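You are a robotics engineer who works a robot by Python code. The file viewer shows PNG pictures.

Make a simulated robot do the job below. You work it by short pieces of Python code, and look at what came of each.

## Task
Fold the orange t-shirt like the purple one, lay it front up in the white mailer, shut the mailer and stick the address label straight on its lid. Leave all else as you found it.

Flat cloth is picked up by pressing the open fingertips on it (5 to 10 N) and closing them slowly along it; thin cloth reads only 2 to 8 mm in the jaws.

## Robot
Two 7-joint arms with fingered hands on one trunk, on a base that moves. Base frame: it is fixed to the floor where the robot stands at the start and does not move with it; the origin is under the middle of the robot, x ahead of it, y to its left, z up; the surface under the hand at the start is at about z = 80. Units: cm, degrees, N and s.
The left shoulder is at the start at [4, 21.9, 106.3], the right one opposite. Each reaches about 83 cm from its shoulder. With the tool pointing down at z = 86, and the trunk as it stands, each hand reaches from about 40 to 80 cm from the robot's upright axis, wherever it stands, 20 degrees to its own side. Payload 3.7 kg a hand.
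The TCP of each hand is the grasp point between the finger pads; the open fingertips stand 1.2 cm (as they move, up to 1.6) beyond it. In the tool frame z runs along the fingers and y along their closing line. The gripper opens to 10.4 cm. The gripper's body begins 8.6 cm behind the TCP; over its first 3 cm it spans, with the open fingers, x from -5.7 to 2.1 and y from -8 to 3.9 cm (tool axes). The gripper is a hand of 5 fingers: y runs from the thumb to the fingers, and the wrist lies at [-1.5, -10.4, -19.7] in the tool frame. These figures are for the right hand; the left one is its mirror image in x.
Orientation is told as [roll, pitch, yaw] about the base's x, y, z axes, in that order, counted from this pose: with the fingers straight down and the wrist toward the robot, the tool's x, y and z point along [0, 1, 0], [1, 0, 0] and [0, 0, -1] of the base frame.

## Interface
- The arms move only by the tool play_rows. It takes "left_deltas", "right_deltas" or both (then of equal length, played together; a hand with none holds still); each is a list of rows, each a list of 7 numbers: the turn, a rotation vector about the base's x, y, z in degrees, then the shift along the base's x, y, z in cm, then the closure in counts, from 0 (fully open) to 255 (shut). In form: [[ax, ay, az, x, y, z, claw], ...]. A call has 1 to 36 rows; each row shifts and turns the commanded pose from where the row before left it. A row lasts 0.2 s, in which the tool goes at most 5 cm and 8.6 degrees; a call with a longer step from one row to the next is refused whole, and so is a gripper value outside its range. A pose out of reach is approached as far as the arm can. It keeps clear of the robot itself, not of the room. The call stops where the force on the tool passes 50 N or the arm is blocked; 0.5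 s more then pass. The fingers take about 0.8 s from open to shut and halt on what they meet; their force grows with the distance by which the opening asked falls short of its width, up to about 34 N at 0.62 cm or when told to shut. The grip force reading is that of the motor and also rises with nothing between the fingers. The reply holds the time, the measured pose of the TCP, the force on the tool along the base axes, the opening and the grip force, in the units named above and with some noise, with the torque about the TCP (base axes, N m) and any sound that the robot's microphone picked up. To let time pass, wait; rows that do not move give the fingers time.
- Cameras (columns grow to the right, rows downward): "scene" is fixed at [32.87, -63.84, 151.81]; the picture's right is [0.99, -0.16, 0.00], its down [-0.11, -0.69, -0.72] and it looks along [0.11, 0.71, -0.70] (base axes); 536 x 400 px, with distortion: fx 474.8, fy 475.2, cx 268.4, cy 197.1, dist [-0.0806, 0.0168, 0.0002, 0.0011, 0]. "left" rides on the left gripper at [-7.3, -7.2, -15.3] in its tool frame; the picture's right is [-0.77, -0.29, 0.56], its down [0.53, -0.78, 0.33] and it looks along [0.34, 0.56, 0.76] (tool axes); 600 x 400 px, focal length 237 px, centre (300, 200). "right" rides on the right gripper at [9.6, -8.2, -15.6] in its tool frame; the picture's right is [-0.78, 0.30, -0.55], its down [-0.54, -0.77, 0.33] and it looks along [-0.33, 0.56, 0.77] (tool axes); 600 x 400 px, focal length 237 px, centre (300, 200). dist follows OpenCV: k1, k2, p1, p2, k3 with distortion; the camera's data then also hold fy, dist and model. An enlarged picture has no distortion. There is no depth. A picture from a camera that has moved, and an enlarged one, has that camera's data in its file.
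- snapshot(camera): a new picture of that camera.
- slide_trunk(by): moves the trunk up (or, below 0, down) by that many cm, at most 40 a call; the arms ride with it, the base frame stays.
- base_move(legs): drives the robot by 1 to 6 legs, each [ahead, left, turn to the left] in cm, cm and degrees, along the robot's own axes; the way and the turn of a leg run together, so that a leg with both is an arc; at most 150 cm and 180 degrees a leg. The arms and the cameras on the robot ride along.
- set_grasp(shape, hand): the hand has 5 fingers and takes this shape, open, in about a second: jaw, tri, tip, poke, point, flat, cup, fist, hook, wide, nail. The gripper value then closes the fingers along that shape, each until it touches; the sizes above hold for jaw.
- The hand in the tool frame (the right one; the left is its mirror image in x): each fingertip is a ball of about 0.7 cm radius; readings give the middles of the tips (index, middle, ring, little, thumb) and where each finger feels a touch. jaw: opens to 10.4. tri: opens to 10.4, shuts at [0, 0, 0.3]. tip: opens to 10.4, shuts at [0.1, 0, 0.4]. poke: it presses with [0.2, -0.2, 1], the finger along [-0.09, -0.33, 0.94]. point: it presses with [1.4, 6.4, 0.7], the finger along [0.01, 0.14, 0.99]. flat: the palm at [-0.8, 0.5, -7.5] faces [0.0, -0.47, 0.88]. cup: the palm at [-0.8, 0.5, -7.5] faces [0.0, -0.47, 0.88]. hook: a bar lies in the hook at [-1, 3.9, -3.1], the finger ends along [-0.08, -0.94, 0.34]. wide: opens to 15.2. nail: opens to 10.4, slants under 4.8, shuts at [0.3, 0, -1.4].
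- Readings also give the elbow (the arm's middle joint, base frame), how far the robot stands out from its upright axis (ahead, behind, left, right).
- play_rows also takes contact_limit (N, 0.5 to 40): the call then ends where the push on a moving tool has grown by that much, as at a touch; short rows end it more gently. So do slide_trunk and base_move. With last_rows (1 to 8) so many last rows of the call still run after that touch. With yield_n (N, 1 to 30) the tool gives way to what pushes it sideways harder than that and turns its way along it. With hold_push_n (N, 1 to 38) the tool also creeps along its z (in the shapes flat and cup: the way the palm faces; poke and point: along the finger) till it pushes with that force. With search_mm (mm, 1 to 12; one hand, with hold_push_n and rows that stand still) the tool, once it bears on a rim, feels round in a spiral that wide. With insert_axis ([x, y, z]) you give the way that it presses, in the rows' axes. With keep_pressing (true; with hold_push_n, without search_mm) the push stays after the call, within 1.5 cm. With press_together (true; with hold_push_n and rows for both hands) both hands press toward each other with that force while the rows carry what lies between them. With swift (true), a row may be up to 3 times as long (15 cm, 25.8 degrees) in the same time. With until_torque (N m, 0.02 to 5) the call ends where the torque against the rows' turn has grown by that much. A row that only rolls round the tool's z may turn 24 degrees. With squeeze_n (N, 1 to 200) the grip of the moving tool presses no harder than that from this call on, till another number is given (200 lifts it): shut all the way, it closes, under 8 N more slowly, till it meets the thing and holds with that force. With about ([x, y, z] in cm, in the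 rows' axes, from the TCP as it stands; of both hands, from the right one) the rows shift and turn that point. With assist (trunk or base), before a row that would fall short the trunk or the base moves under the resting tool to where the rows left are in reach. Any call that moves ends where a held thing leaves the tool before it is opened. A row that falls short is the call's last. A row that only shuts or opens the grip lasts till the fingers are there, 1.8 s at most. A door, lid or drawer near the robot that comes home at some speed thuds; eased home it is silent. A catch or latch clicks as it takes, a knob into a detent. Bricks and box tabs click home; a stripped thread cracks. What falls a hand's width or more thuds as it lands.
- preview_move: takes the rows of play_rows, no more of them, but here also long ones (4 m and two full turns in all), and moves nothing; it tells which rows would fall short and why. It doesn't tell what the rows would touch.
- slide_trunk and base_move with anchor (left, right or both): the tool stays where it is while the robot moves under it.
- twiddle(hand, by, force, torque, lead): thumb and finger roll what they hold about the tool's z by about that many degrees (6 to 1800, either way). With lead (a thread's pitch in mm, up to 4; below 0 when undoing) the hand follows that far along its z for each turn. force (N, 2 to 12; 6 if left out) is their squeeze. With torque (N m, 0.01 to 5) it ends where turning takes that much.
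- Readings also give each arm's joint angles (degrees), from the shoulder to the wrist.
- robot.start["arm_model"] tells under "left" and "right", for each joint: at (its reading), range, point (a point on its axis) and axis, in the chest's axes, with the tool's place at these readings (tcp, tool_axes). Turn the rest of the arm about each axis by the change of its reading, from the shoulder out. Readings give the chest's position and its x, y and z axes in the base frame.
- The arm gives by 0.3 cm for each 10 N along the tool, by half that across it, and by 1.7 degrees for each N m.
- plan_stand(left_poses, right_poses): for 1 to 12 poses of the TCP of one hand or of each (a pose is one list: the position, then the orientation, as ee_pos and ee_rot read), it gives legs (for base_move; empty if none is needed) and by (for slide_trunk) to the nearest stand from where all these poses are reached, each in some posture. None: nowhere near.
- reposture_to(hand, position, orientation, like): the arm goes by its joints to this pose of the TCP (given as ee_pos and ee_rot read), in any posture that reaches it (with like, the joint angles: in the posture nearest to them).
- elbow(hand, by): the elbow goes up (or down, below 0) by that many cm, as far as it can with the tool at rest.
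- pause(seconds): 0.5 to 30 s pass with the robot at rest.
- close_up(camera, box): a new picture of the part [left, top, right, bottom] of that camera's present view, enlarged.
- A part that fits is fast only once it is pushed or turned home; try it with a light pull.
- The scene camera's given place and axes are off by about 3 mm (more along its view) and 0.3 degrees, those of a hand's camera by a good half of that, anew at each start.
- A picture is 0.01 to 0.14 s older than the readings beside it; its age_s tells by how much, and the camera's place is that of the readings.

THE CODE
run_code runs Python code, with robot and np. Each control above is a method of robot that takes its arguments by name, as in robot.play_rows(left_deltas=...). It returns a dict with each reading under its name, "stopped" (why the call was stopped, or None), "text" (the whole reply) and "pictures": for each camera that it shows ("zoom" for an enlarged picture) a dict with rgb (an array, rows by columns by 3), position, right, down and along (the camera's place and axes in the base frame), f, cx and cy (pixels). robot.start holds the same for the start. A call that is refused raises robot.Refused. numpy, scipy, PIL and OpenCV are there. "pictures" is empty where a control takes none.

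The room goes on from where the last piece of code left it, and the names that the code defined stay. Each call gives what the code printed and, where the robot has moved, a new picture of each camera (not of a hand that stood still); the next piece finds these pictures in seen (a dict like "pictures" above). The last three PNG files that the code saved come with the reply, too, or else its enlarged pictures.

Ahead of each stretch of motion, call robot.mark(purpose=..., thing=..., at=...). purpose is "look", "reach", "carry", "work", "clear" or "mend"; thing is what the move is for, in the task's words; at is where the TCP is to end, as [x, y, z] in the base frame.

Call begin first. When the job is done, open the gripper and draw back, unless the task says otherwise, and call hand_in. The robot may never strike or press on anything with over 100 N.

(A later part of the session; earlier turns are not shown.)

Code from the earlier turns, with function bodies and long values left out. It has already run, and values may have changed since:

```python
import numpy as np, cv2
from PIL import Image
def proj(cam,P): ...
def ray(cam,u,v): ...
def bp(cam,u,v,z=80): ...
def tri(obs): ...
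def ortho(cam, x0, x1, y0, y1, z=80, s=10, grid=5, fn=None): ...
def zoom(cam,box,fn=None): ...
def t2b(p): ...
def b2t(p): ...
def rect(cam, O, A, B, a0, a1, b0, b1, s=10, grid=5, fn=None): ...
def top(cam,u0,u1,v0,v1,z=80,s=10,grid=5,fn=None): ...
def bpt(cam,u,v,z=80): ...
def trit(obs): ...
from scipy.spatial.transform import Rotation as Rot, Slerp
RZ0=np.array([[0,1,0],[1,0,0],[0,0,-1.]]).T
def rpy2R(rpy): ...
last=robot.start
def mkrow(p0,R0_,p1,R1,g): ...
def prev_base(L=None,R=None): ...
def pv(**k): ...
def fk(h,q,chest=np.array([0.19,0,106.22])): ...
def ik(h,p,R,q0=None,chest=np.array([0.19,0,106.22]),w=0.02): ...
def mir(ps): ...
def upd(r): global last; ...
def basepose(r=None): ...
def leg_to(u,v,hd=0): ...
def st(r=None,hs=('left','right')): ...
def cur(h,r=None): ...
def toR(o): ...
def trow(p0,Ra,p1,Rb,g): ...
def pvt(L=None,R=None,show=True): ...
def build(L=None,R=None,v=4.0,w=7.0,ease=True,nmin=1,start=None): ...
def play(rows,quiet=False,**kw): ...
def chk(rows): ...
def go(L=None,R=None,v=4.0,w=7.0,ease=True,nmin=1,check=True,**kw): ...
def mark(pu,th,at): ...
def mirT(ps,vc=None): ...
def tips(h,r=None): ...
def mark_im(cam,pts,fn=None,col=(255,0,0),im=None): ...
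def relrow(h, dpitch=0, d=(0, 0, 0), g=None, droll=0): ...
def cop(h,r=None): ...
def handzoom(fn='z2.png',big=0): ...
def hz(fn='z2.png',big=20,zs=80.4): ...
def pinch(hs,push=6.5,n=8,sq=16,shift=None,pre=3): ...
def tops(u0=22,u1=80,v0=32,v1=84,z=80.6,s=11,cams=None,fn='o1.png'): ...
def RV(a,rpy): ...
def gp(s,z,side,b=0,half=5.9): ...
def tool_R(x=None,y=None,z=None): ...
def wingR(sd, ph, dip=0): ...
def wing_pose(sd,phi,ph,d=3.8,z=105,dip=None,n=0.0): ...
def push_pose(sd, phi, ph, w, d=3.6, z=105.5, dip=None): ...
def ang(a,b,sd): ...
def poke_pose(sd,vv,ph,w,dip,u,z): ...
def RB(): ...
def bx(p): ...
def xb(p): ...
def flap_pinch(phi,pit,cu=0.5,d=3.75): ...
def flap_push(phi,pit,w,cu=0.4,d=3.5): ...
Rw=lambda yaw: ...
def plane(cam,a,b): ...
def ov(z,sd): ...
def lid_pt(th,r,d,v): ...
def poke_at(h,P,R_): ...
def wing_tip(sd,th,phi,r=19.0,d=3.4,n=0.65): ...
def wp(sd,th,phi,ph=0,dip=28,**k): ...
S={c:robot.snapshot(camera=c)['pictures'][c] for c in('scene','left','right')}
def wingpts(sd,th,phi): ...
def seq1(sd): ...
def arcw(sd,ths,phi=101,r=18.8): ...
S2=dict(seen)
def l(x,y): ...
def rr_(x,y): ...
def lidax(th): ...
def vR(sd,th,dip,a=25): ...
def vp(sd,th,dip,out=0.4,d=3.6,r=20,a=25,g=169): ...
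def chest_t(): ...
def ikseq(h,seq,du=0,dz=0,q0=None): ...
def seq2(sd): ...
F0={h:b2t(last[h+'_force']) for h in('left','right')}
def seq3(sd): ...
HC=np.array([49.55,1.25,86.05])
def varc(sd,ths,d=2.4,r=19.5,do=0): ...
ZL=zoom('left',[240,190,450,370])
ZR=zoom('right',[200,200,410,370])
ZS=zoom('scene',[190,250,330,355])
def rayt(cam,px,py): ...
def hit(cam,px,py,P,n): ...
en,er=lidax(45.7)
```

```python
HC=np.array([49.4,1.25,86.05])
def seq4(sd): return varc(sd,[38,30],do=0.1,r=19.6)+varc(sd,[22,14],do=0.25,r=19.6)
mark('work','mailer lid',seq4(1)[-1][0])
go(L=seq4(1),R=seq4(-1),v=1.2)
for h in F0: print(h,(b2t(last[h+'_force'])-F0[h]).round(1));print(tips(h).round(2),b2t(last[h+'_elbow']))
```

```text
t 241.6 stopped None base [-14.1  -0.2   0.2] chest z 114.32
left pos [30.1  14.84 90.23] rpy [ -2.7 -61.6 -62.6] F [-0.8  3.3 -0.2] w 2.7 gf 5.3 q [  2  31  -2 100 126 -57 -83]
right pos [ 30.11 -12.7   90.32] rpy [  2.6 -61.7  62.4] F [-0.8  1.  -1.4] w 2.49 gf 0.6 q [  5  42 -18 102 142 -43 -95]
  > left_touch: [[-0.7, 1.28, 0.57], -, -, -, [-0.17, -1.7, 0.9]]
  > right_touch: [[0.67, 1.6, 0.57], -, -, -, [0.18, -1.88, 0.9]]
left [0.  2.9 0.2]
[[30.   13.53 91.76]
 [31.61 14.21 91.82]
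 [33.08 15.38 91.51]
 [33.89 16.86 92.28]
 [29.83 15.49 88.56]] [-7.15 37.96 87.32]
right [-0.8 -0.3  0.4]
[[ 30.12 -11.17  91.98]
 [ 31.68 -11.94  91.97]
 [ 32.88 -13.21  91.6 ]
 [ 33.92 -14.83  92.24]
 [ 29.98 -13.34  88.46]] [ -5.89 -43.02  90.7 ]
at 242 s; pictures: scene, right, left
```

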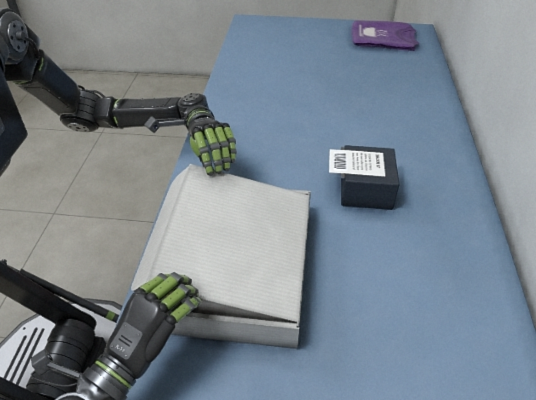

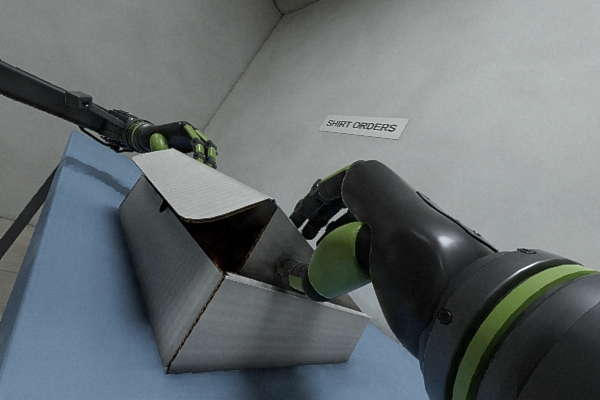

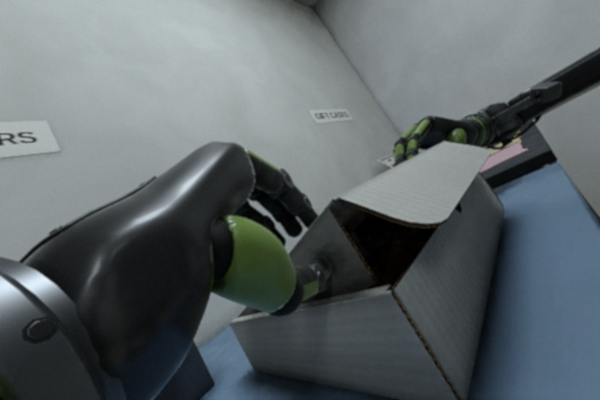

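```python
S4=dict(seen)
ZL=zoom('left',[300,130,540,310]);ZR=zoom('right',[100,135,340,295]);ZS=zoom('scene',[100,145,380,360])
Image.fromarray(np.vstack([ZL['rgb'],ZR['rgb']])).save('a.png');Image.fromarray(ZS['rgb']).save('b.png')
```

```text
at 242 s; pictures: a.png, b.png
```

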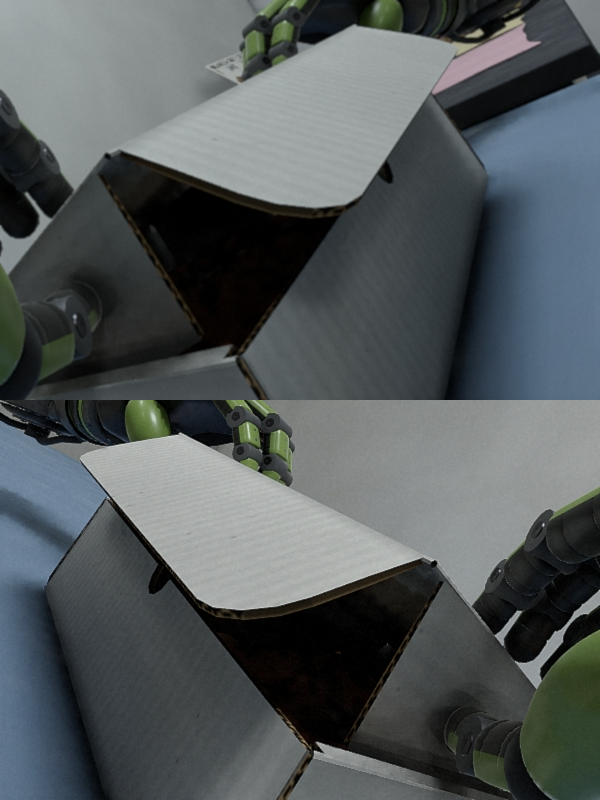

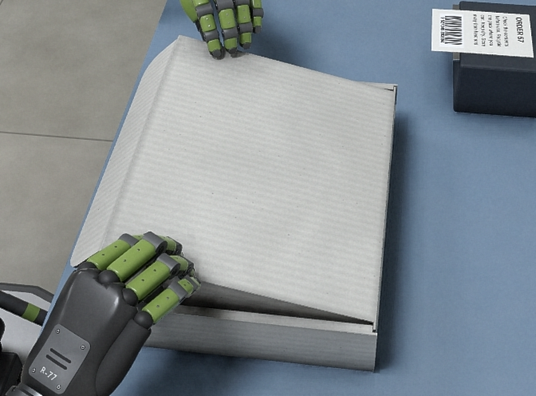

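```python
print('lid L',trit([(ZL,108,154),(ZR,181,433-400),(ZS,180,36)]))
print('lid R',trit([(ZL,355,25),(ZR,434,563-400)]))
print('FL top',trit([(ZL,239,357),(ZR,106,499-400)]),'FR top',trit([(ZL,431,93),(ZR,310,754-400)]))
print('FR bot',bpt(ZL,486,172,80),bpt(S4['right'],165,373,80),'FL bot',bpt(ZR,47,587-400,80))
print('hinge L',bpt(ZS,397,85,86.2),bpt(S4['left'],231,322,86.2),'hinge R',bpt(ZS,378,331,86.2),bpt(S4['right'],370,318,86.2))
print('notch',trit([(ZL,389,182),(ZR,153,593-400)]))
# flap edge: line from both cameras
def edge(Za,pa,Zb,pb):
    c,d1=rayt(Za,*pa[0]);_,d2=rayt(Za,*pa[1]);n=np.cross(d1,d2)
    return [hit(Zb,*p,c,n).round(1) for p in pb]
print('flap edge',edge(ZL,[(360,197),(440,75)],ZR,[(200,600-400),(100,480-400)]))
print(hit(ZL,360,197,[0,13,0],[0,1,0]),hit(ZR,200,600-400,[0,-10.5,0],[0,1,0]))
```

```text
lid L (array([25.82, 15.43, 92.32]), array([0.42, 0.51, 0.15]))
lid R (array([ 25.65, -12.72,  92.18]), array([0.24, 0.24]))
FL top (array([24.59, 16.97, 86.77]), array([0.22, 0.22])) FR top (array([ 24.73, -13.34,  86.22]), array([0.31, 0.31]))
FR bot [ 24.83 -14.37  80.  ] [ 24.79 -13.4   80.  ] FL bot [25.42 19.72 80.  ]
hinge L [49.5  16.63 86.2 ] [48.7  16.24 86.2 ] hinge R [ 49.15 -14.14  86.2 ] [ 50.72 -13.38  86.2 ]
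notch (array([24.76,  2.03, 85.56]), array([0.18, 0.18]))
flap edge [array([ 20. , -14. ,  89.1]), array([19.4, -4.7, 89.6])]
[21.97 13.   87.91] [ 21.49 -10.5   88.48]
at 242 s; pictures: none, as the robot has not moved
```

```python
HC=np.array([49.25,1.35,86.05])
def rel(sd):
    h='left' if sd>0 else 'right';p,R_=cur(h)
    return [(p+[0.1,sd*0.8,0.2],R_,185),(p+[0.2,sd*1.3,0.9],R_,175)]
mark('clear','mailer lid wings',rel(1)[-1][0])
go(L=rel(1),R=rel(-1),v=0.45)
for h in F0: print(h,(b2t(last[h+'_force'])-F0[h]).round(1));print(tips(h)[[0,4]].round(2))
ZL=zoom('left',[300,130,540,310]);ZR=zoom('right',[100,135,340,295])
Image.fromarray(np.vstack([ZL['rgb'],ZR['rgb']])).save('a.png')
```

```text
t 243.3 stopped None base [-14.1  -0.2   0.2] chest z 114.32
left pos [30.34 16.06 91.07] rpy [ -2.7 -61.7 -62.6] F [-0.1  0.4 -0.3] w 3.27 gf 0.1 q [  3  32  -1  99 127 -59 -82]
right pos [ 30.33 -13.86  91.05] rpy [  2.7 -61.7  62.5] F [-1.1  4.2 -4.2] w 3.12 gf 0.2 q [  6  43 -16 102 143 -44 -94]
left [ 0.7 -0.   0.1]
[[30.5  14.53 92.96]
 [29.91 16.82 88.79]]
right [-1.2  2.9 -2.4]
[[ 30.48 -12.38  92.96]
 [ 29.88 -14.61  88.74]]
at 243 s; pictures: scene, right, left, a.png
```

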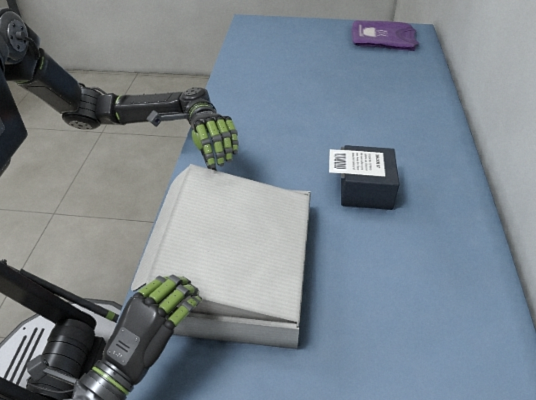

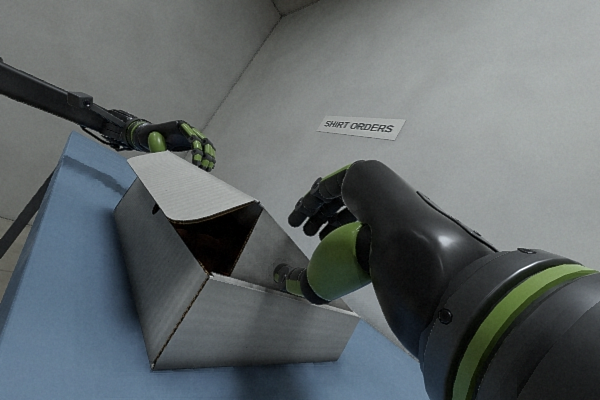

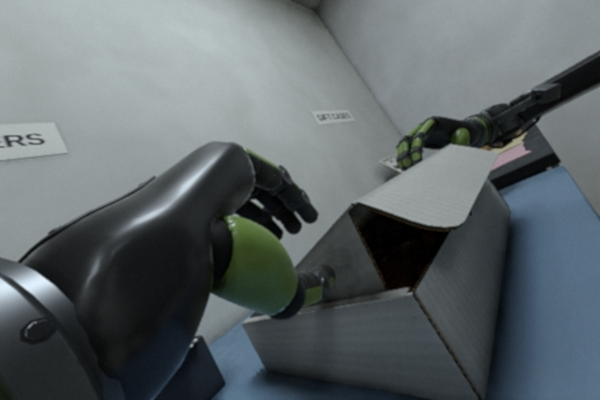

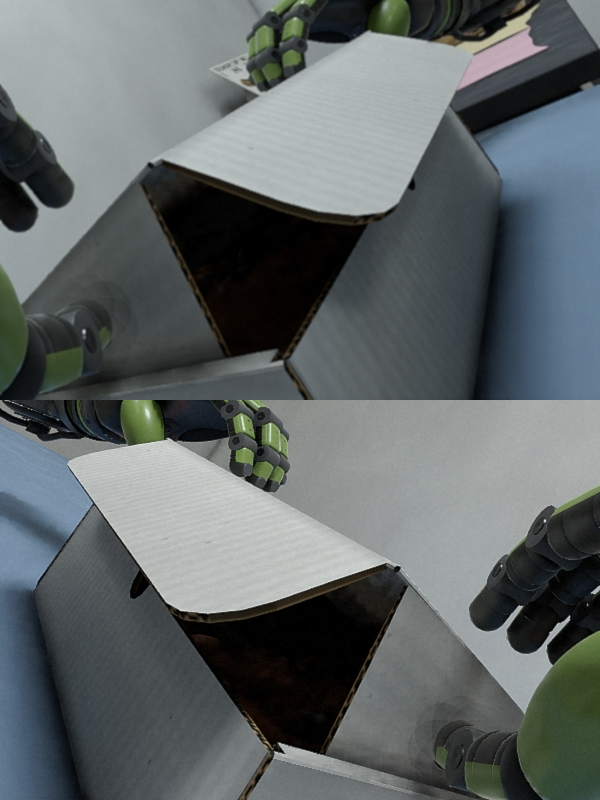

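```python
def pitchR(yaw,el,roll=0):
    a=np.radians(yaw);e=np.radians(el);hh=np.array([np.cos(a),np.sin(a),0]);lf=np.array([-np.sin(a),np.cos(a),0])
    y=np.cos(e)*hh+[0,0,np.sin(e)];z=np.sin(e)*hh-[0,0,np.cos(e)]
    return tool_R(y=y,z=np.cos(np.radians(roll))*z+np.sin(np.radians(roll))*lf)
def at_tip(P,R_,tl,g): return np.array(P,float)-R_.as_matrix()@RZ0@np.array(tl),R_,g
RBr=pitchR(-42,0)
braceL=lambda du=0,dv=0,dz=0: at_tip([50.2+du,9.7+dv,85.0+dz],RBr,[-0.6,5.9,0.3],0)
gF=140;thF=[0,-3.0,0.3]
for yaw in (20,35):
    RF=pitchR(yaw,35,7)
    fl=lambda u,z,v=6.0: at_tip([u,v,z],RF,thF,gF)
    seqR=[fl(21.6,91.4),fl(25.2,89.6),fl(25.2,87.4),fl(23,87.6),fl(23,83.7)]
    print('yaw',yaw);ikseq('right',seqR)
    pvt(R=[([28,-13,96],Slerp([0,1],Rot.concatenate([cur('right')[1],RF]))(0.4))]+seqR)
ikseq('left',[braceL(0.8,0.3,7),braceL()])
pvt(L=[([33,19,96],Slerp([0,1],Rot.concatenate([cur('left')[1],RBr]))(0.35)),braceL(0.8,0.3,7),braceL()])
```

```text
yaw 20
right [23.8  6.7 93.4] [  11.    6.  -54.  134.  157.   71. -145.] 0.16 1.1 elbow [ -3.  -23.9  83.5]
right [27.4  6.7 91.6] [  14.    7.  -51.  128.  162.   67. -144.] 0.01 0.0 elbow [ -1.2 -24.2  84. ]
right [27.4  6.7 89.4] [  12.    8.  -51.  126.  160.   63. -142.] 0.01 0.1 elbow [ -2.4 -25.1  83.7]
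right [25.2  6.7 89.6] [   9.    8.  -53.  129.  157.   65. -142.] 0.01 0.0 elbow [ -3.9 -25.1  83.4]
right [25.2  6.7 85.7] [   6.   10.  -53.  124.  153.   57. -139.] 0.01 0.1 elbow [ -5.8 -26.3  83.2]
every row is in reach
--
yaw 35
right [23.5  7.3 93.4] [-11. -23. -25. 135.  10. -68. -28.] 0.19 1.6 elbow [-14.   -9.   85.7]
right [27.1  7.3 91.6] [ -6. -23. -22. 127.  11. -65. -28.] 0.01 0.0 elbow [-11.3  -9.1  85.4]
right [27.1  7.3 89.4] [ -8. -21. -21. 125.  13. -61. -29.] 0.01 0.0 elbow [-12.3 -10.1  85.1]
right [24.9  7.3 89.6] [-12. -21. -24. 129.  12. -61. -29.] 0.01 0.0 elbow [-14.5 -10.2  85.3]
right [24.9  7.3 85.7] [-14. -17. -23. 124.  16. -53. -31.] 0.01 0.1 elbow [-15.8 -12.   84.8]
every row is in reach
--
left [47.  14.4 92.3] [ 56.  22. -30.  76.  54. -82. -16.] 0.07 0.7 elbow [15.6 32.5 99.4]
left [46.2 14.1 85.3] [ 49.  22. -32.  76.  51. -75. -17.] 0.01 0.0 elbow [13.5 32.5 96.2]
every row is in reach
--
at 243 s; pictures: scene
```

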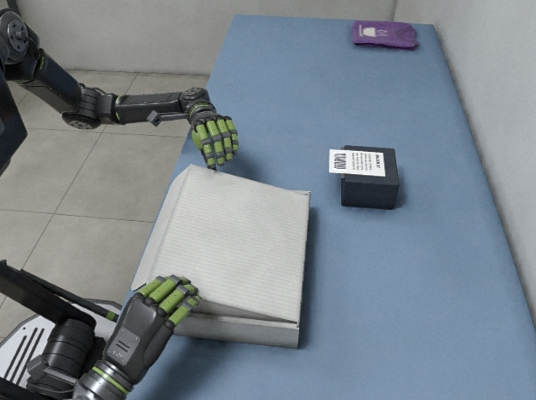

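```python
RF=pitchR(28,35,7)
fl=lambda u,z,v=6.0: at_tip([u,v,z],RF,thF,gF)
sl=lambda a,b,t: Slerp([0,1],Rot.concatenate([a,b]))(t)
Ls=[([31.5,18.5,95],sl(cur('left')[1],RBr,0.15),150),([41,17,96.5],sl(cur('left')[1],RBr,0.7),40),braceL(1.0,0.5,6),braceL(0.8,0.4,0)]
Rs_=[([29.5,-15,95.3],sl(cur('right')[1],RF,0.12),165),([25.5,-4,98],sl(cur('right')[1],RF,0.65),150),fl(21.2,93.5,4.5),fl(21.6,91.3)]
rows=build(Ls,Rs_,v=3.2)
def simtips(h,rows):
    p,R_=cur(h);out=[]
    s=-1 if h=='left' else 1
    for r in rows:
        p=p+b2t(r[3:6]);R_=Rot.from_rotvec(b2t(r[:3]),degrees=True)*R_
        y=5.95-5.2*r[6]/255*1.03
        T=np.array([[s*0.6,y,0.4],[-s*1.1,y,0.4],[-s*2.8,y,0],[-s*4.3,y,-1.5],[0,-y,0.3]])
        out.append(p+(R_.as_matrix()@RZ0@T.T).T)
    return np.array(out)
# clearance of the tips from lid, flap, walls
pts=[lid_pt(14.8,r,0,v) for r in np.arange(0,24.4,.5) for v in np.arange(-14.5,14.6,.5)]
pts+=[lid_pt(14.8,24.3+s*0.5,s*0.87,v) for s in np.arange(0,5.9,.5) for v in np.arange(-14.1,14.2,.5)]
pts+=[lid_pt(14.8,r,d,sd*14.5) for r in np.arange(8,23,.5) for d in np.arange(0,5,.5) for sd in(1,-1)]
pts+=[bx([u,sd*15.5,z]) for u in np.arange(-24.6,0.1,.5) for z in (84,85,86.2) for sd in(1,-1)]+[bx([0.15,v,z]) for v in np.arange(-15.5,15.6,.5) for z in (84,85,86.2)]
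from scipy.spatial import cKDTree
KD=cKDTree(np.array(pts))
for h in('left','right'): print(h,KD.query(simtips(h,rows[h+'_deltas']))[0].min(1).round(1))
print(chk(rows))
```

```text
left [2.  3.9 4.6 5.2 5.7 6.2 6.7 7.1 6.8 5.7 4.3 2.8 1.6 1.6]
right [2.  3.  3.2 2.8 2.9 3.2 3.6 4.  4.3 4.4 4.2 3.5 2.7 2.3]
(False, 'right hand would fall short: row 10, 11, 12 (row 10: joint 4, 5 at its end (1 is at the shoulder); short by 1.8 cm and 2.0 degrees; another posture of the arm reaches the last pose; with assist the robot looks for a place from which the rows are in reach)')
at 243 s; pictures: scene
```

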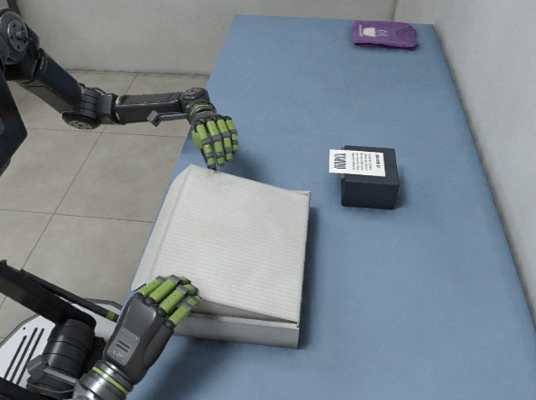

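```python
for yaw,el in((20,38),(28,42),(12,38),(20,44)):
    RF=pitchR(yaw,el,7)
    Rs_=[([29.5,-15,94.8],sl(cur('right')[1],RF,0.1),165),([27,-4,96.8],sl(cur('right')[1],RF,0.55),150),fl(22.2,93.2,4.5),fl(21.7,91.2)]
    rows=build(Ls,Rs_,v=3.2)
    print(yaw,el,KD.query(simtips('right',rows['right_deltas']))[0].min(1).round(1),chk(rows))
    pvt(R=Rs_+[fl(25.2,89.6),fl(25.2,87.4),fl(23,87.6),fl(23,83.7)])
```

```text
20 38 [2.  2.8 2.8 2.1 2.1 2.2 2.2 2.3 2.4 2.9 3.2 2.9 2.4 2.2] (True, 'every row is in reach')
every row is in reach
--
28 42 [2.  2.8 2.8 2.1 2.1 2.2 2.2 2.2 2.3 2.9 3.2 2.9 2.4 2.2] (True, 'every row is in reach')
every row is in reach
--
12 38 [2.  2.8 2.7 2.  2.1 2.2 2.2 2.3 2.5 3.  3.2 2.9 2.4 2.2] (True, 'every row is in reach')
every row is in reach
--
20 44 [2.  2.7 2.7 2.1 2.1 2.2 2.2 2.2 2.3 2.9 3.2 2.9 2.4 2.2] (True, 'every row is in reach')
every row is in reach
--
at 243 s; pictures: scene
```

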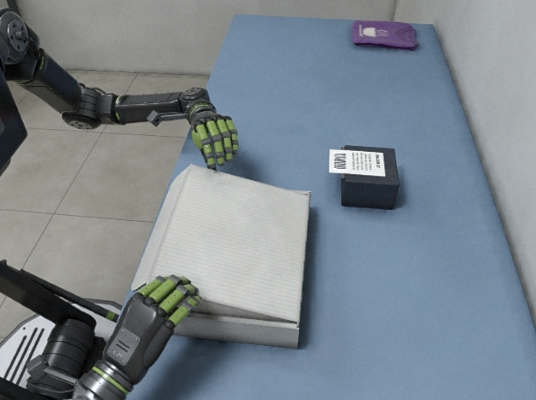

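```python
RF=pitchR(20,38,6)
Rs_=[([29.5,-15,94.8],sl(cur('right')[1],RF,0.1),165),([27,-4,96.8],sl(cur('right')[1],RF,0.55),150),fl(22.2,93.2,4.5),fl(21.7,91.2)]
mark('reach','mailer front flap',Rs_[-1][0])
go(L=Ls,R=Rs_,v=3.2)
for h in F0: print(h);print(tips(h).round(2),b2t(last[h+'_elbow']))
```

```text
t 247.3 stopped None base [-14.1  -0.2   0.2] chest z 114.27
left pos [47.08 14.48 85.38] rpy [ -0.3   0.  -41.9] F [-0.4  0.3 -0.3] w 10.2 gf 0.1 q [ 58  30 -51  74  65 -65 -12]
right pos [23.79  6.77 93.27] rpy [  5.8 -37.8  20. ] F [-0.8  2.5 -2.3] w 4.5 gf 0.1 q [  46   19  -84  135  159   88 -108]
left
[[51.04 10.11 85.09]
 [52.25 11.41 84.94]
 [53.38 12.61 85.37]
 [53.94 13.95 87.08]
 [42.73 18.41 85.24]] [ 14.48  36.11 100.61]
right
[[25.93  8.24 94.79]
 [26.65  6.69 94.74]
 [27.14  5.07 94.88]
 [27.37  3.36 95.85]
 [21.64  5.97 91.11]] [ 11.99 -30.63  93.1 ]
at 247 s; pictures: scene, right, left
```

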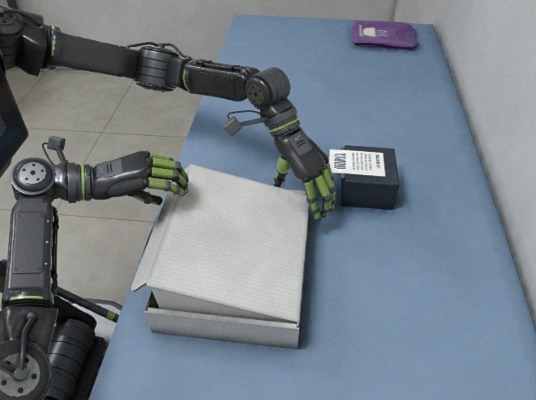

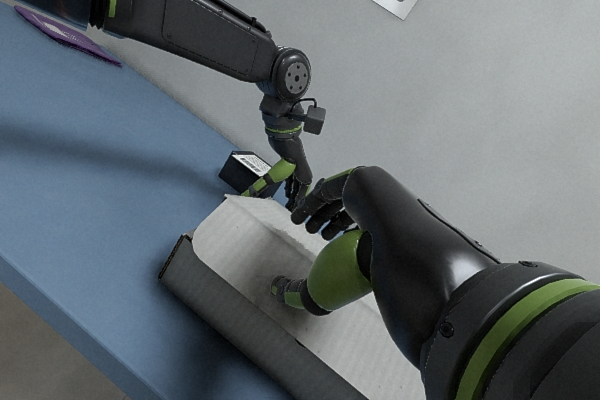

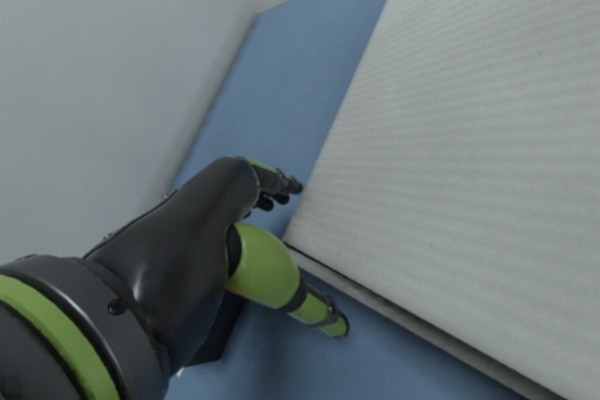

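```python
F0={h:b2t(last[h+'_force']) for h in('left','right')}
mark('work','mailer front flap',fl(25.3,89.8)[0])
go(L=[braceL(0.1,0.2),braceL(0,0.2),braceL(0,0.2)],R=[fl(22.8,90.65),fl(24.0,90.1),fl(25.3,89.8)],v=0.55)
for h in F0: print(h,(b2t(last[h+'_force'])-F0[h]).round(1));print(tips(h)[[0,4]].round(2))
ZR=zoom('right',[130,170,370,360]);ZS=zoom('scene',[110,150,250,345])
Image.fromarray(ZR['rgb']).save('a.png');Image.fromarray(ZS['rgb']).save('b.png')
```

```text
t 249.6 stopped None base [-14.1  -0.2   0.2] chest z 114.27
left pos [46.32 14.26 85.4 ] rpy [  0.2  -0.1 -41.8] F [5.1 0.  0. ] w 9.94 gf 0.1 q [ 58  31 -51  77  64 -65 -10]
right pos [27.14  6.71 91.87] rpy [  5.8 -37.9  20.1] F [-6.1  2.3 -1.4] w 4.69 gf 0.0 q [  47   22  -82  129  161   80 -105]
  > left_touch: [[-0.88, 5.21, -0.62], -, -, -, -]
  > right_touch: [-, -, -, -, [-0.28, -3.16, 0.88]]
left [ 5.5 -0.3  0.3]
[[50.53  9.84 85.19]
 [41.96 18.19 85.25]]
right [-5.3 -0.2  0.9]
[[29.27  8.18 93.4 ]
 [24.79  5.97 89.51]]
at 250 s; pictures: scene, right, left, a.png, b.png
```

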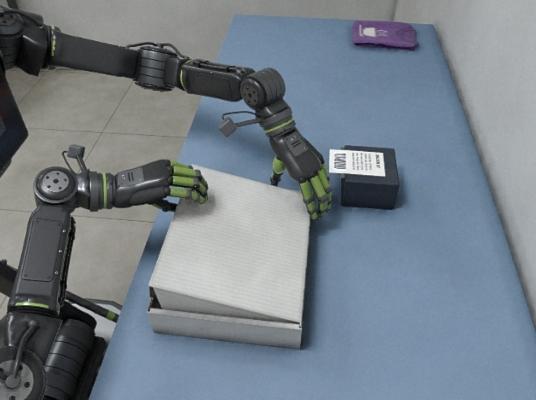

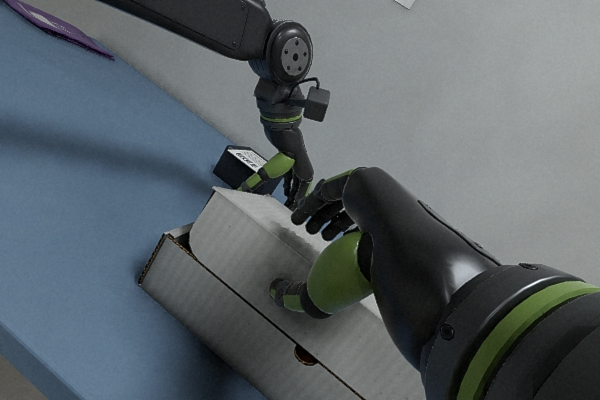

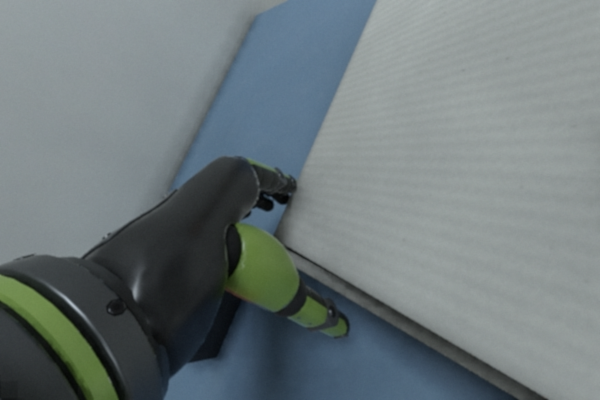

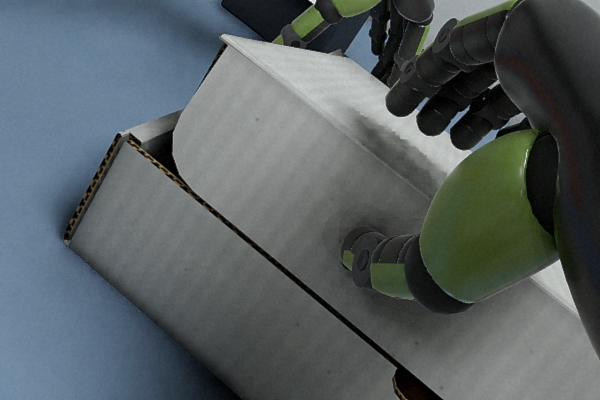

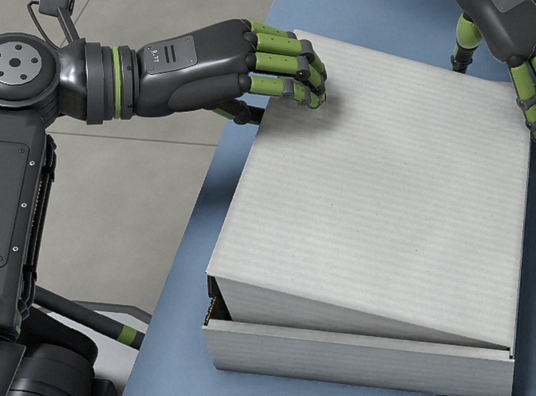

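```python
ZS=zoom('scene',[130,270,190,330]);ZR=zoom('right',[160,220,250,290])
Image.fromarray(np.hstack([ZS['rgb'],ZR['rgb'][:396]])).save('a.png')
```

```text
at 250 s; pictures: a.png
```

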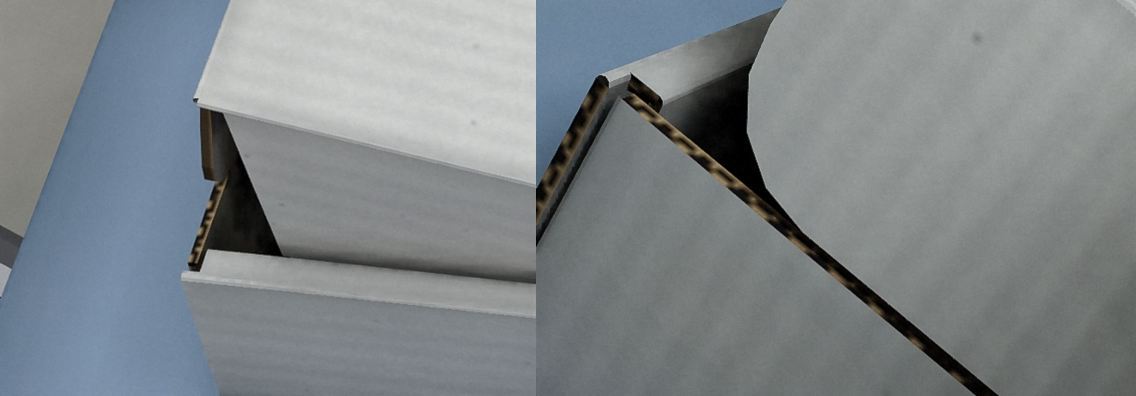

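```python
mark('work','mailer front flap',fl(26.1,89.8)[0])
p,R_=cur('right')
play({'right_deltas':[[0,0,0]+list(map(float,t2b([d,0,0])))+[gF] for d in(0.3,0.3,0.2)]})
for h in F0: print(h,(b2t(last[h+'_force'])-F0[h]).round(1));print(tips(h)[[0,4]].round(2))
ZS=zoom('scene',[130,270,190,330]);ZR=zoom('right',[160,220,340,380])
Image.fromarray(np.hstack([ZS['rgb'],ZR['rgb'][:396]])).save('a.png')
```

```text
t 250.7 stopped None base [-14.1  -0.2   0.2] chest z 114.27
right pos [27.89  6.74 91.89] rpy [  5.8 -37.8  20.1] F [-8.5  1.4 -1.4] w 4.64 gf 0.0 q [  47   22  -82  128  162   79 -105]
  > left_touch: [[-0.86, 5.31, -0.61], -, -, -, -]
  > right_touch: [-, -, -, -, [-0.34, -2.79, 0.51]]
left [ 6.9  0.6 -0.4]
[[50.35 10.05 85.1 ]
 [42.01 18.27 85.22]]
right [-7.7 -1.   0.9]
[[30.03  8.21 93.41]
 [25.74  5.93 89.71]]
at 251 s; pictures: scene, right, a.png
```

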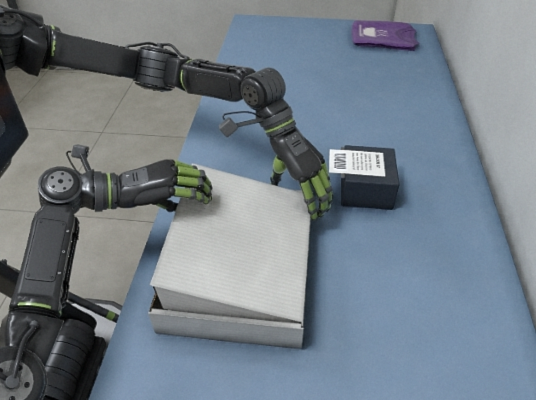

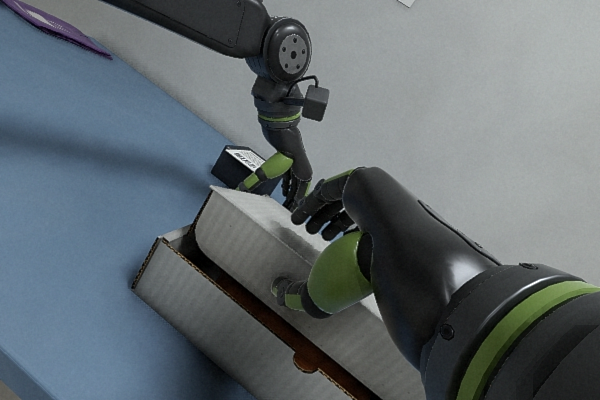

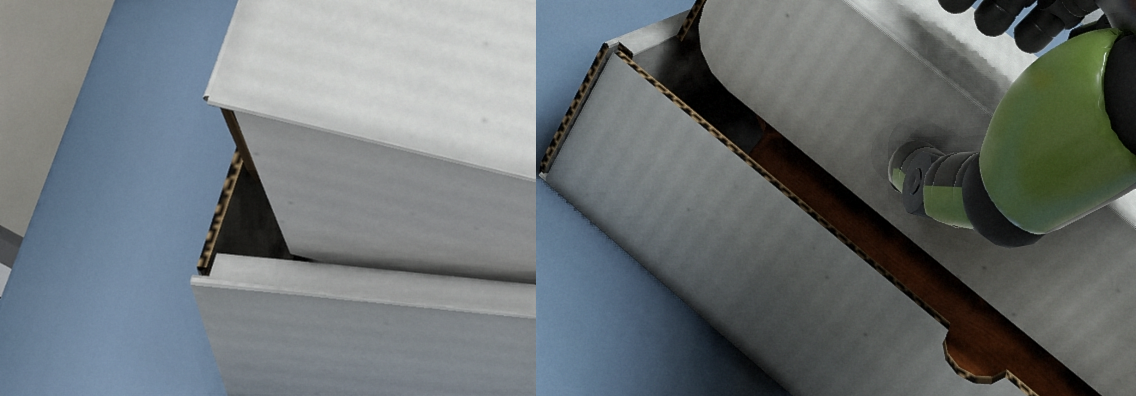

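```python
mark('work','mailer front flap',fl(25.3,87.55)[0])
rows=[[0,0,0]+list(map(float,t2b(d)))+[gF] for d in([-0.08,0,-0.3],[-0.15,0,-0.5],[-0.17,0,-0.55],[-0.2,0,-0.55],[-0.2,0,-0.35])]
play({'right_deltas':rows})
for h in F0: print(h,(b2t(last[h+'_force'])-F0[h]).round(1));print(tips(h)[[0,4]].round(2))
ZS=zoom('scene',[130,270,190,330]);ZR=zoom('right',[160,200,340,360])
Image.fromarray(np.hstack([ZS['rgb'],ZR['rgb'][:396]])).save('a.png')
```

```text
t 252.9 stopped None base [-14.1  -0.2   0.2] chest z 114.27
right pos [27.22  6.73 89.72] rpy [  5.8 -37.9  20.1] F [-6.3  1.1 -0.2] w 4.46 gf 0.0 q [  45   22  -84  127  158   77 -104]
  > left_touch: [[-0.97, 4.71, -0.44], -, -, -, -]
  > right_touch: [-, -, -, -, [-0.21, -2.64, 0.62]]
left [6.7 1.4 0.7]
[[49.81 10.59 85.14]
 [42.05 18.27 85.27]]
right [-5.5 -1.4  2.1]
[[29.35  8.2  91.25]
 [25.16  6.04 87.69]]
at 253 s; pictures: scene, right, left, a.png
```

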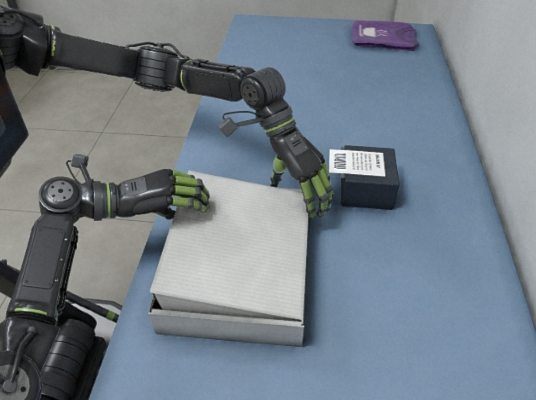

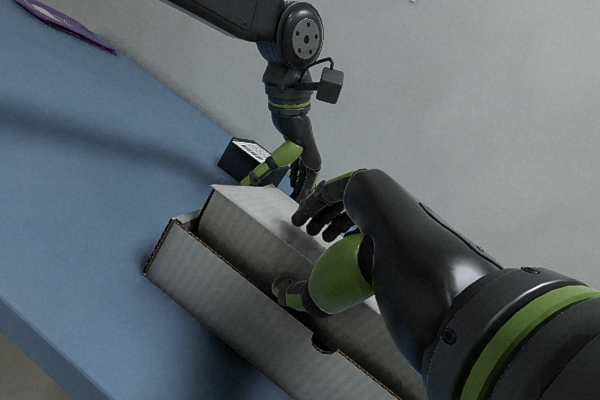

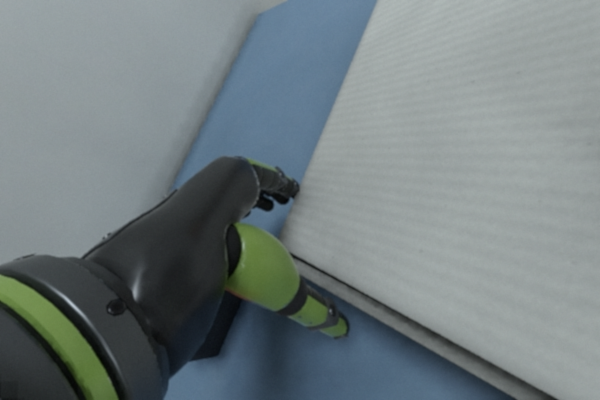

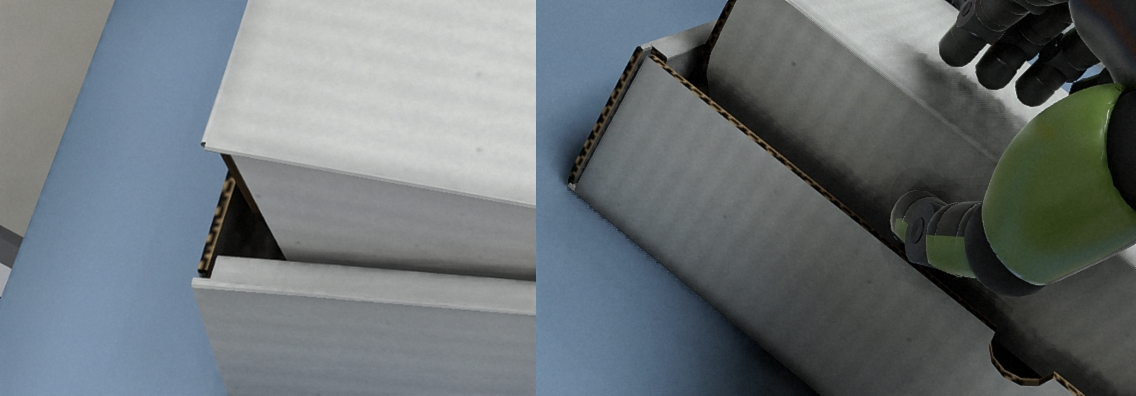

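```python
tr=lambda d,g:[0,0,0]+list(map(float,t2b(d)))+[g]
mark('work','mailer lid',cur('right')[0]+[-2.2,0,-4.3])
play({'right_deltas':[tr(d,gF) for d in([-0.4,0,0.05],[-0.7,0,0.05],[-0.7,0,0],[-0.3,0,-0.3],[-0.1,0,-0.7],[-0.05,0,-0.8],[-0.05,0,-0.8],[-0.05,0,-0.6])],
      'left_deltas':[tr(d,0) for d in([0,0,0],[0.1,0,0],[0.4,0,0],[0.4,0,0],[0.2,0,0],[0,0,0],[0,0,0],[0,0,0])]})
print((b2t(last['right_force'])-F0['right']).round(1),tips('right').round(2))
play({'right_deltas':[tr([0,0,-0.3],gF)]*6},contact_limit=7)
print((b2t(last['right_force'])-F0['right']).round(1),tips('right').round(2));print(last['text'][-600:])
ZS=zoom('scene',[120,160,340,360]);ZR=zoom('right',[130,130,370,350])
Image.fromarray(np.hstack([ZS['rgb'],ZR['rgb'][:396]])).save('a.png')
```

```text
t 254.9 stopped None base [-14.1  -0.2   0.2] chest z 114.27
right pos [24.99  6.66 86.65] rpy [  5.7 -38.5  20. ] F [-1.1  2.   1.2] w 4.81 gf 0.1 q [  40   23  -88  126  149   76 -101]
left pos [47.31 14.29 85.34] rpy [  0.1   0.  -42.1] F [-0.3  0.  -0.3] w 10.3 gf 0.0 q [ 59  29 -51  73  64 -65 -12]
  > right_touch: [-, [-1.49, 3.13, 1.19], -, -, -]
[-0.3 -0.5  3.5] [[27.14  8.1  88.37]
 [27.98  6.74 88.21]
 [28.32  4.95 88.3 ]
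 [28.53  3.23 89.27]
 [22.83  5.95 84.48]]
t 257.0 stopped stopped in row 6 (right hand): the force on the tool changed by as much as was asked; the commanded pose now lies on the row's line, as far along as the tool got base [-14.1  -0.2   0.2] chest z 114.27
right pos [25.02  6.62 85.43] rpy [  5.7 -38.8  19.9] F [ 0.8 -0.2  3.1] w 4.71 gf 0.1 q [ 39  23 -89 124 147  75 -99]
  > right_touch: [-, [-1.54, 2.87, 1.21], -, -, -]
[ 1.6 -2.7  5.4] [[27.17  8.05 87.16]
 [27.85  6.53 86.92]
 [28.34  4.9  87.09]
 [28.55  3.18 88.06]
 [22.83  5.78 83.24]]
 2.87, 1.21], -, -, -]
right_joint angles: [38.8, 23.1, -88.7, 124.0, 147.2, 74.8, -99.2]
right_elbow: [-0.07, -33.91, 90.99]
right joints allow a turn about the tool's z of: [70.0, -180.0]
trunk travel left (down, up): [-38.0, 9.1]
robot x, y, heading: [-13.68, 3.5, -14.9]
stands out: [70.0, 36.0, 44.0, 38.0]
chest position: [-13.49, 3.41, 114.27]
chest axes: [[0.9663, -0.2576, -0.0019], [0.2576, 0.9663, -0.0005], [0.0019, 0.0, 1.0]]
stopped in row 6 (right hand): the force on the tool changed by as much as was asked; the commanded pose now lies on the row's line, as far along as the tool got
at 257 s; pictures: scene, right, left, a.png
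```

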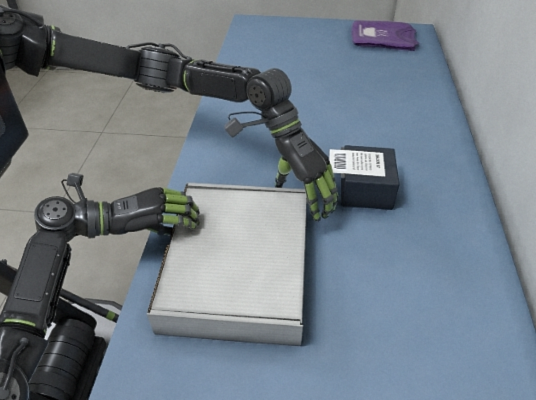

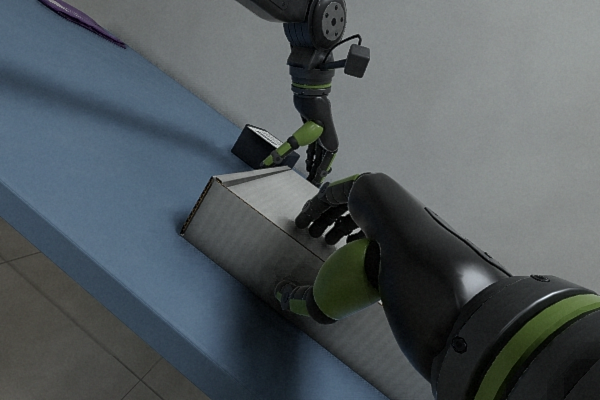

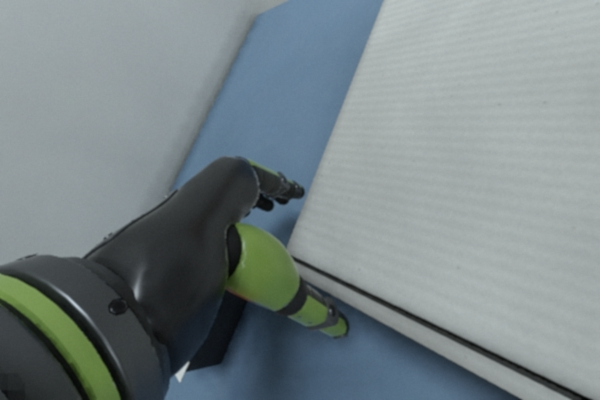

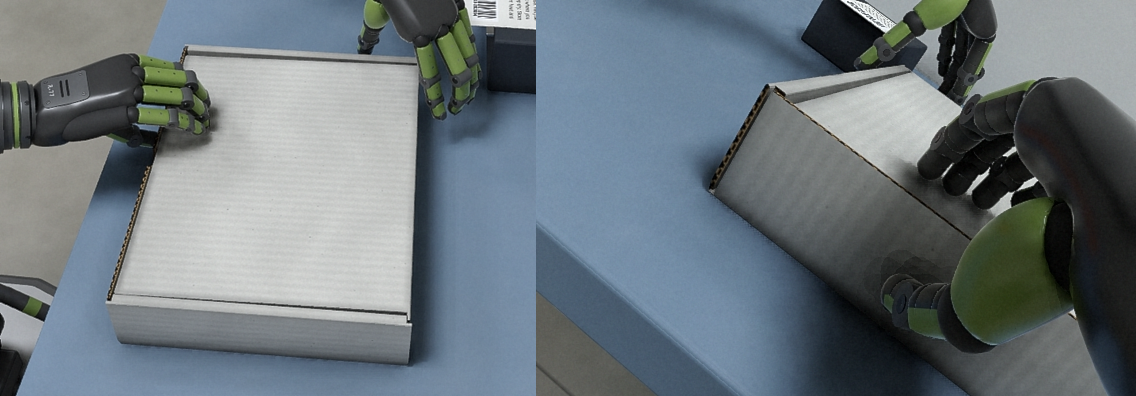

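```python
ZS=zoom('scene',[315,135,410,215]);ZR=zoom('right',[220,110,310,180])
Image.fromarray(np.hstack([ZS['rgb'],ZR['rgb'][:396]])).save('a.png')
Image.fromarray(cv2.resize(S2['left']['rgb'][70:180,130:260],None,fx=6,fy=6,interpolation=cv2.INTER_CUBIC)).save('b.png')
Image.fromarray(cv2.resize(S['scene']['rgb'][135:215,315:410],None,fx=7,fy=7,interpolation=cv2.INTER_CUBIC)).save('c.png')
```

```text
at 257 s; pictures: a.png, b.png, c.png
```

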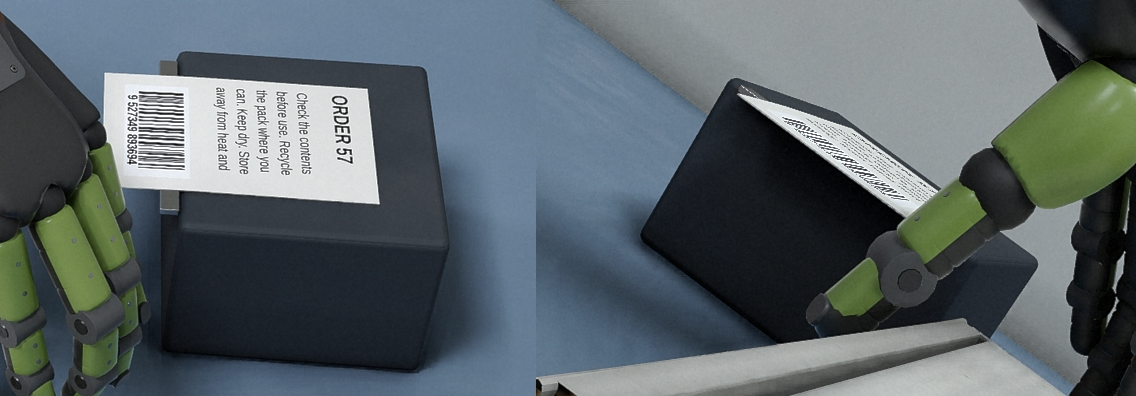

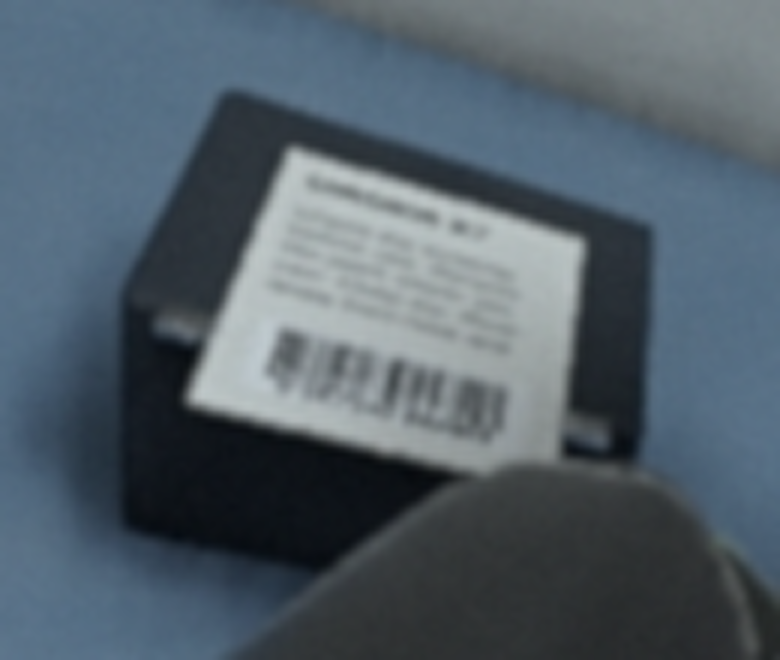

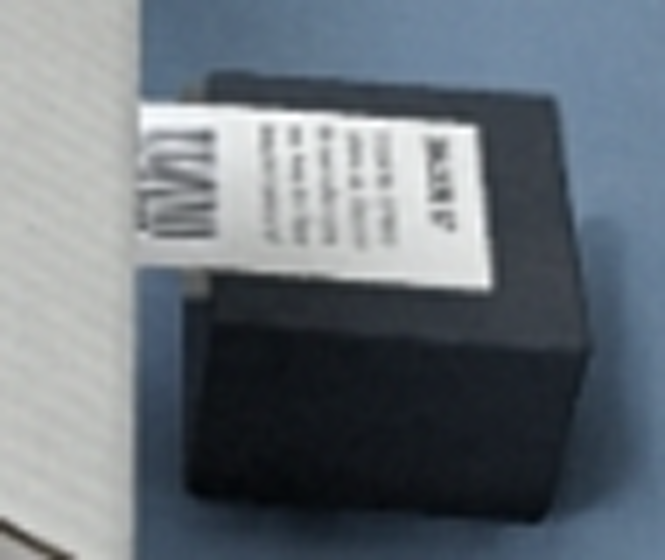

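```python
Lc=S2['left'];l6=lambda x,y:(Lc,130+(x+0.5)/6-0.5,70+(y+0.5)/6-0.5)
print('near-left',trit([(ZS,104,73),(ZR,739-536,96)]),trit([(ZS,104,73),l6(185,403)]),trit([(ZS,104,73),(ZR,739-536,96),l6(185,403)]))
print('far-left',trit([(ZS,368,89),l6(290,147)]))
print('far-right',trit([(ZS,380,204),l6(585,240)]))
print('plate L',trit([(ZS,160,61),l6(153,328)]),'plate R',trit([(ZS,160,209),l6(610,440)]))
print('disp bottom',bpt(ZS,161,352,80),bpt(ZS,420,373,80),bpt(ZR,641-536,238,80))
for z in (87.0,87.3):
    print(z,[bpt(ZS,*p,z).round(2) for p in((104,73),(121,188),(368,89),(380,204),(160,61),(160,209),(178,210))])
ZB=zoom('scene',[140,170,330,355]);Image.fromarray(cv2.resize(ZB['rgb'],None,fx=2,fy=2,interpolation=cv2.INTER_CUBIC)).save('a.png')
```

```text
near-left (array([53.13, 29.12, 87.38]), array([0., 0.])) (array([53.02, 29.13, 87.07]), array([0.26, 0.26])) (array([52.96, 29.04, 87.25]), array([0.22, 0.15, 0.34]))
far-left (array([64.59, 29.12, 87.13]), array([0.25, 0.25]))
far-right (array([64.53, 21.43, 87.16]), array([0.27, 0.27]))
plate L (array([55.5 , 30.3 , 86.99]), array([0.29, 0.29])) plate R (array([55.44, 20.25, 87.16]), array([0.23, 0.23]))
disp bottom [56.37 19.34 80.  ] [67.42 19.23 80.  ] [56.54 31.34 80.  ]
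87.0 [array([53.16, 29.59, 87.  ]), array([53.97, 21.89, 87.  ]), array([64.76, 29.67, 87.  ]), array([64.74, 22.  , 87.  ]), array([55.64, 30.72, 87.  ]), array([55.59, 20.72, 87.  ]), array([56.34, 20.74, 87.  ])]
87.3 [array([53.14, 29.21, 87.3 ]), array([53.94, 21.54, 87.3 ]), array([64.68, 29.29, 87.3 ]), array([64.66, 21.65, 87.3 ]), array([55.61, 30.33, 87.3 ]), array([55.56, 20.38, 87.3 ]), array([56.3, 20.4, 87.3])]
at 257 s; pictures: a.png
```

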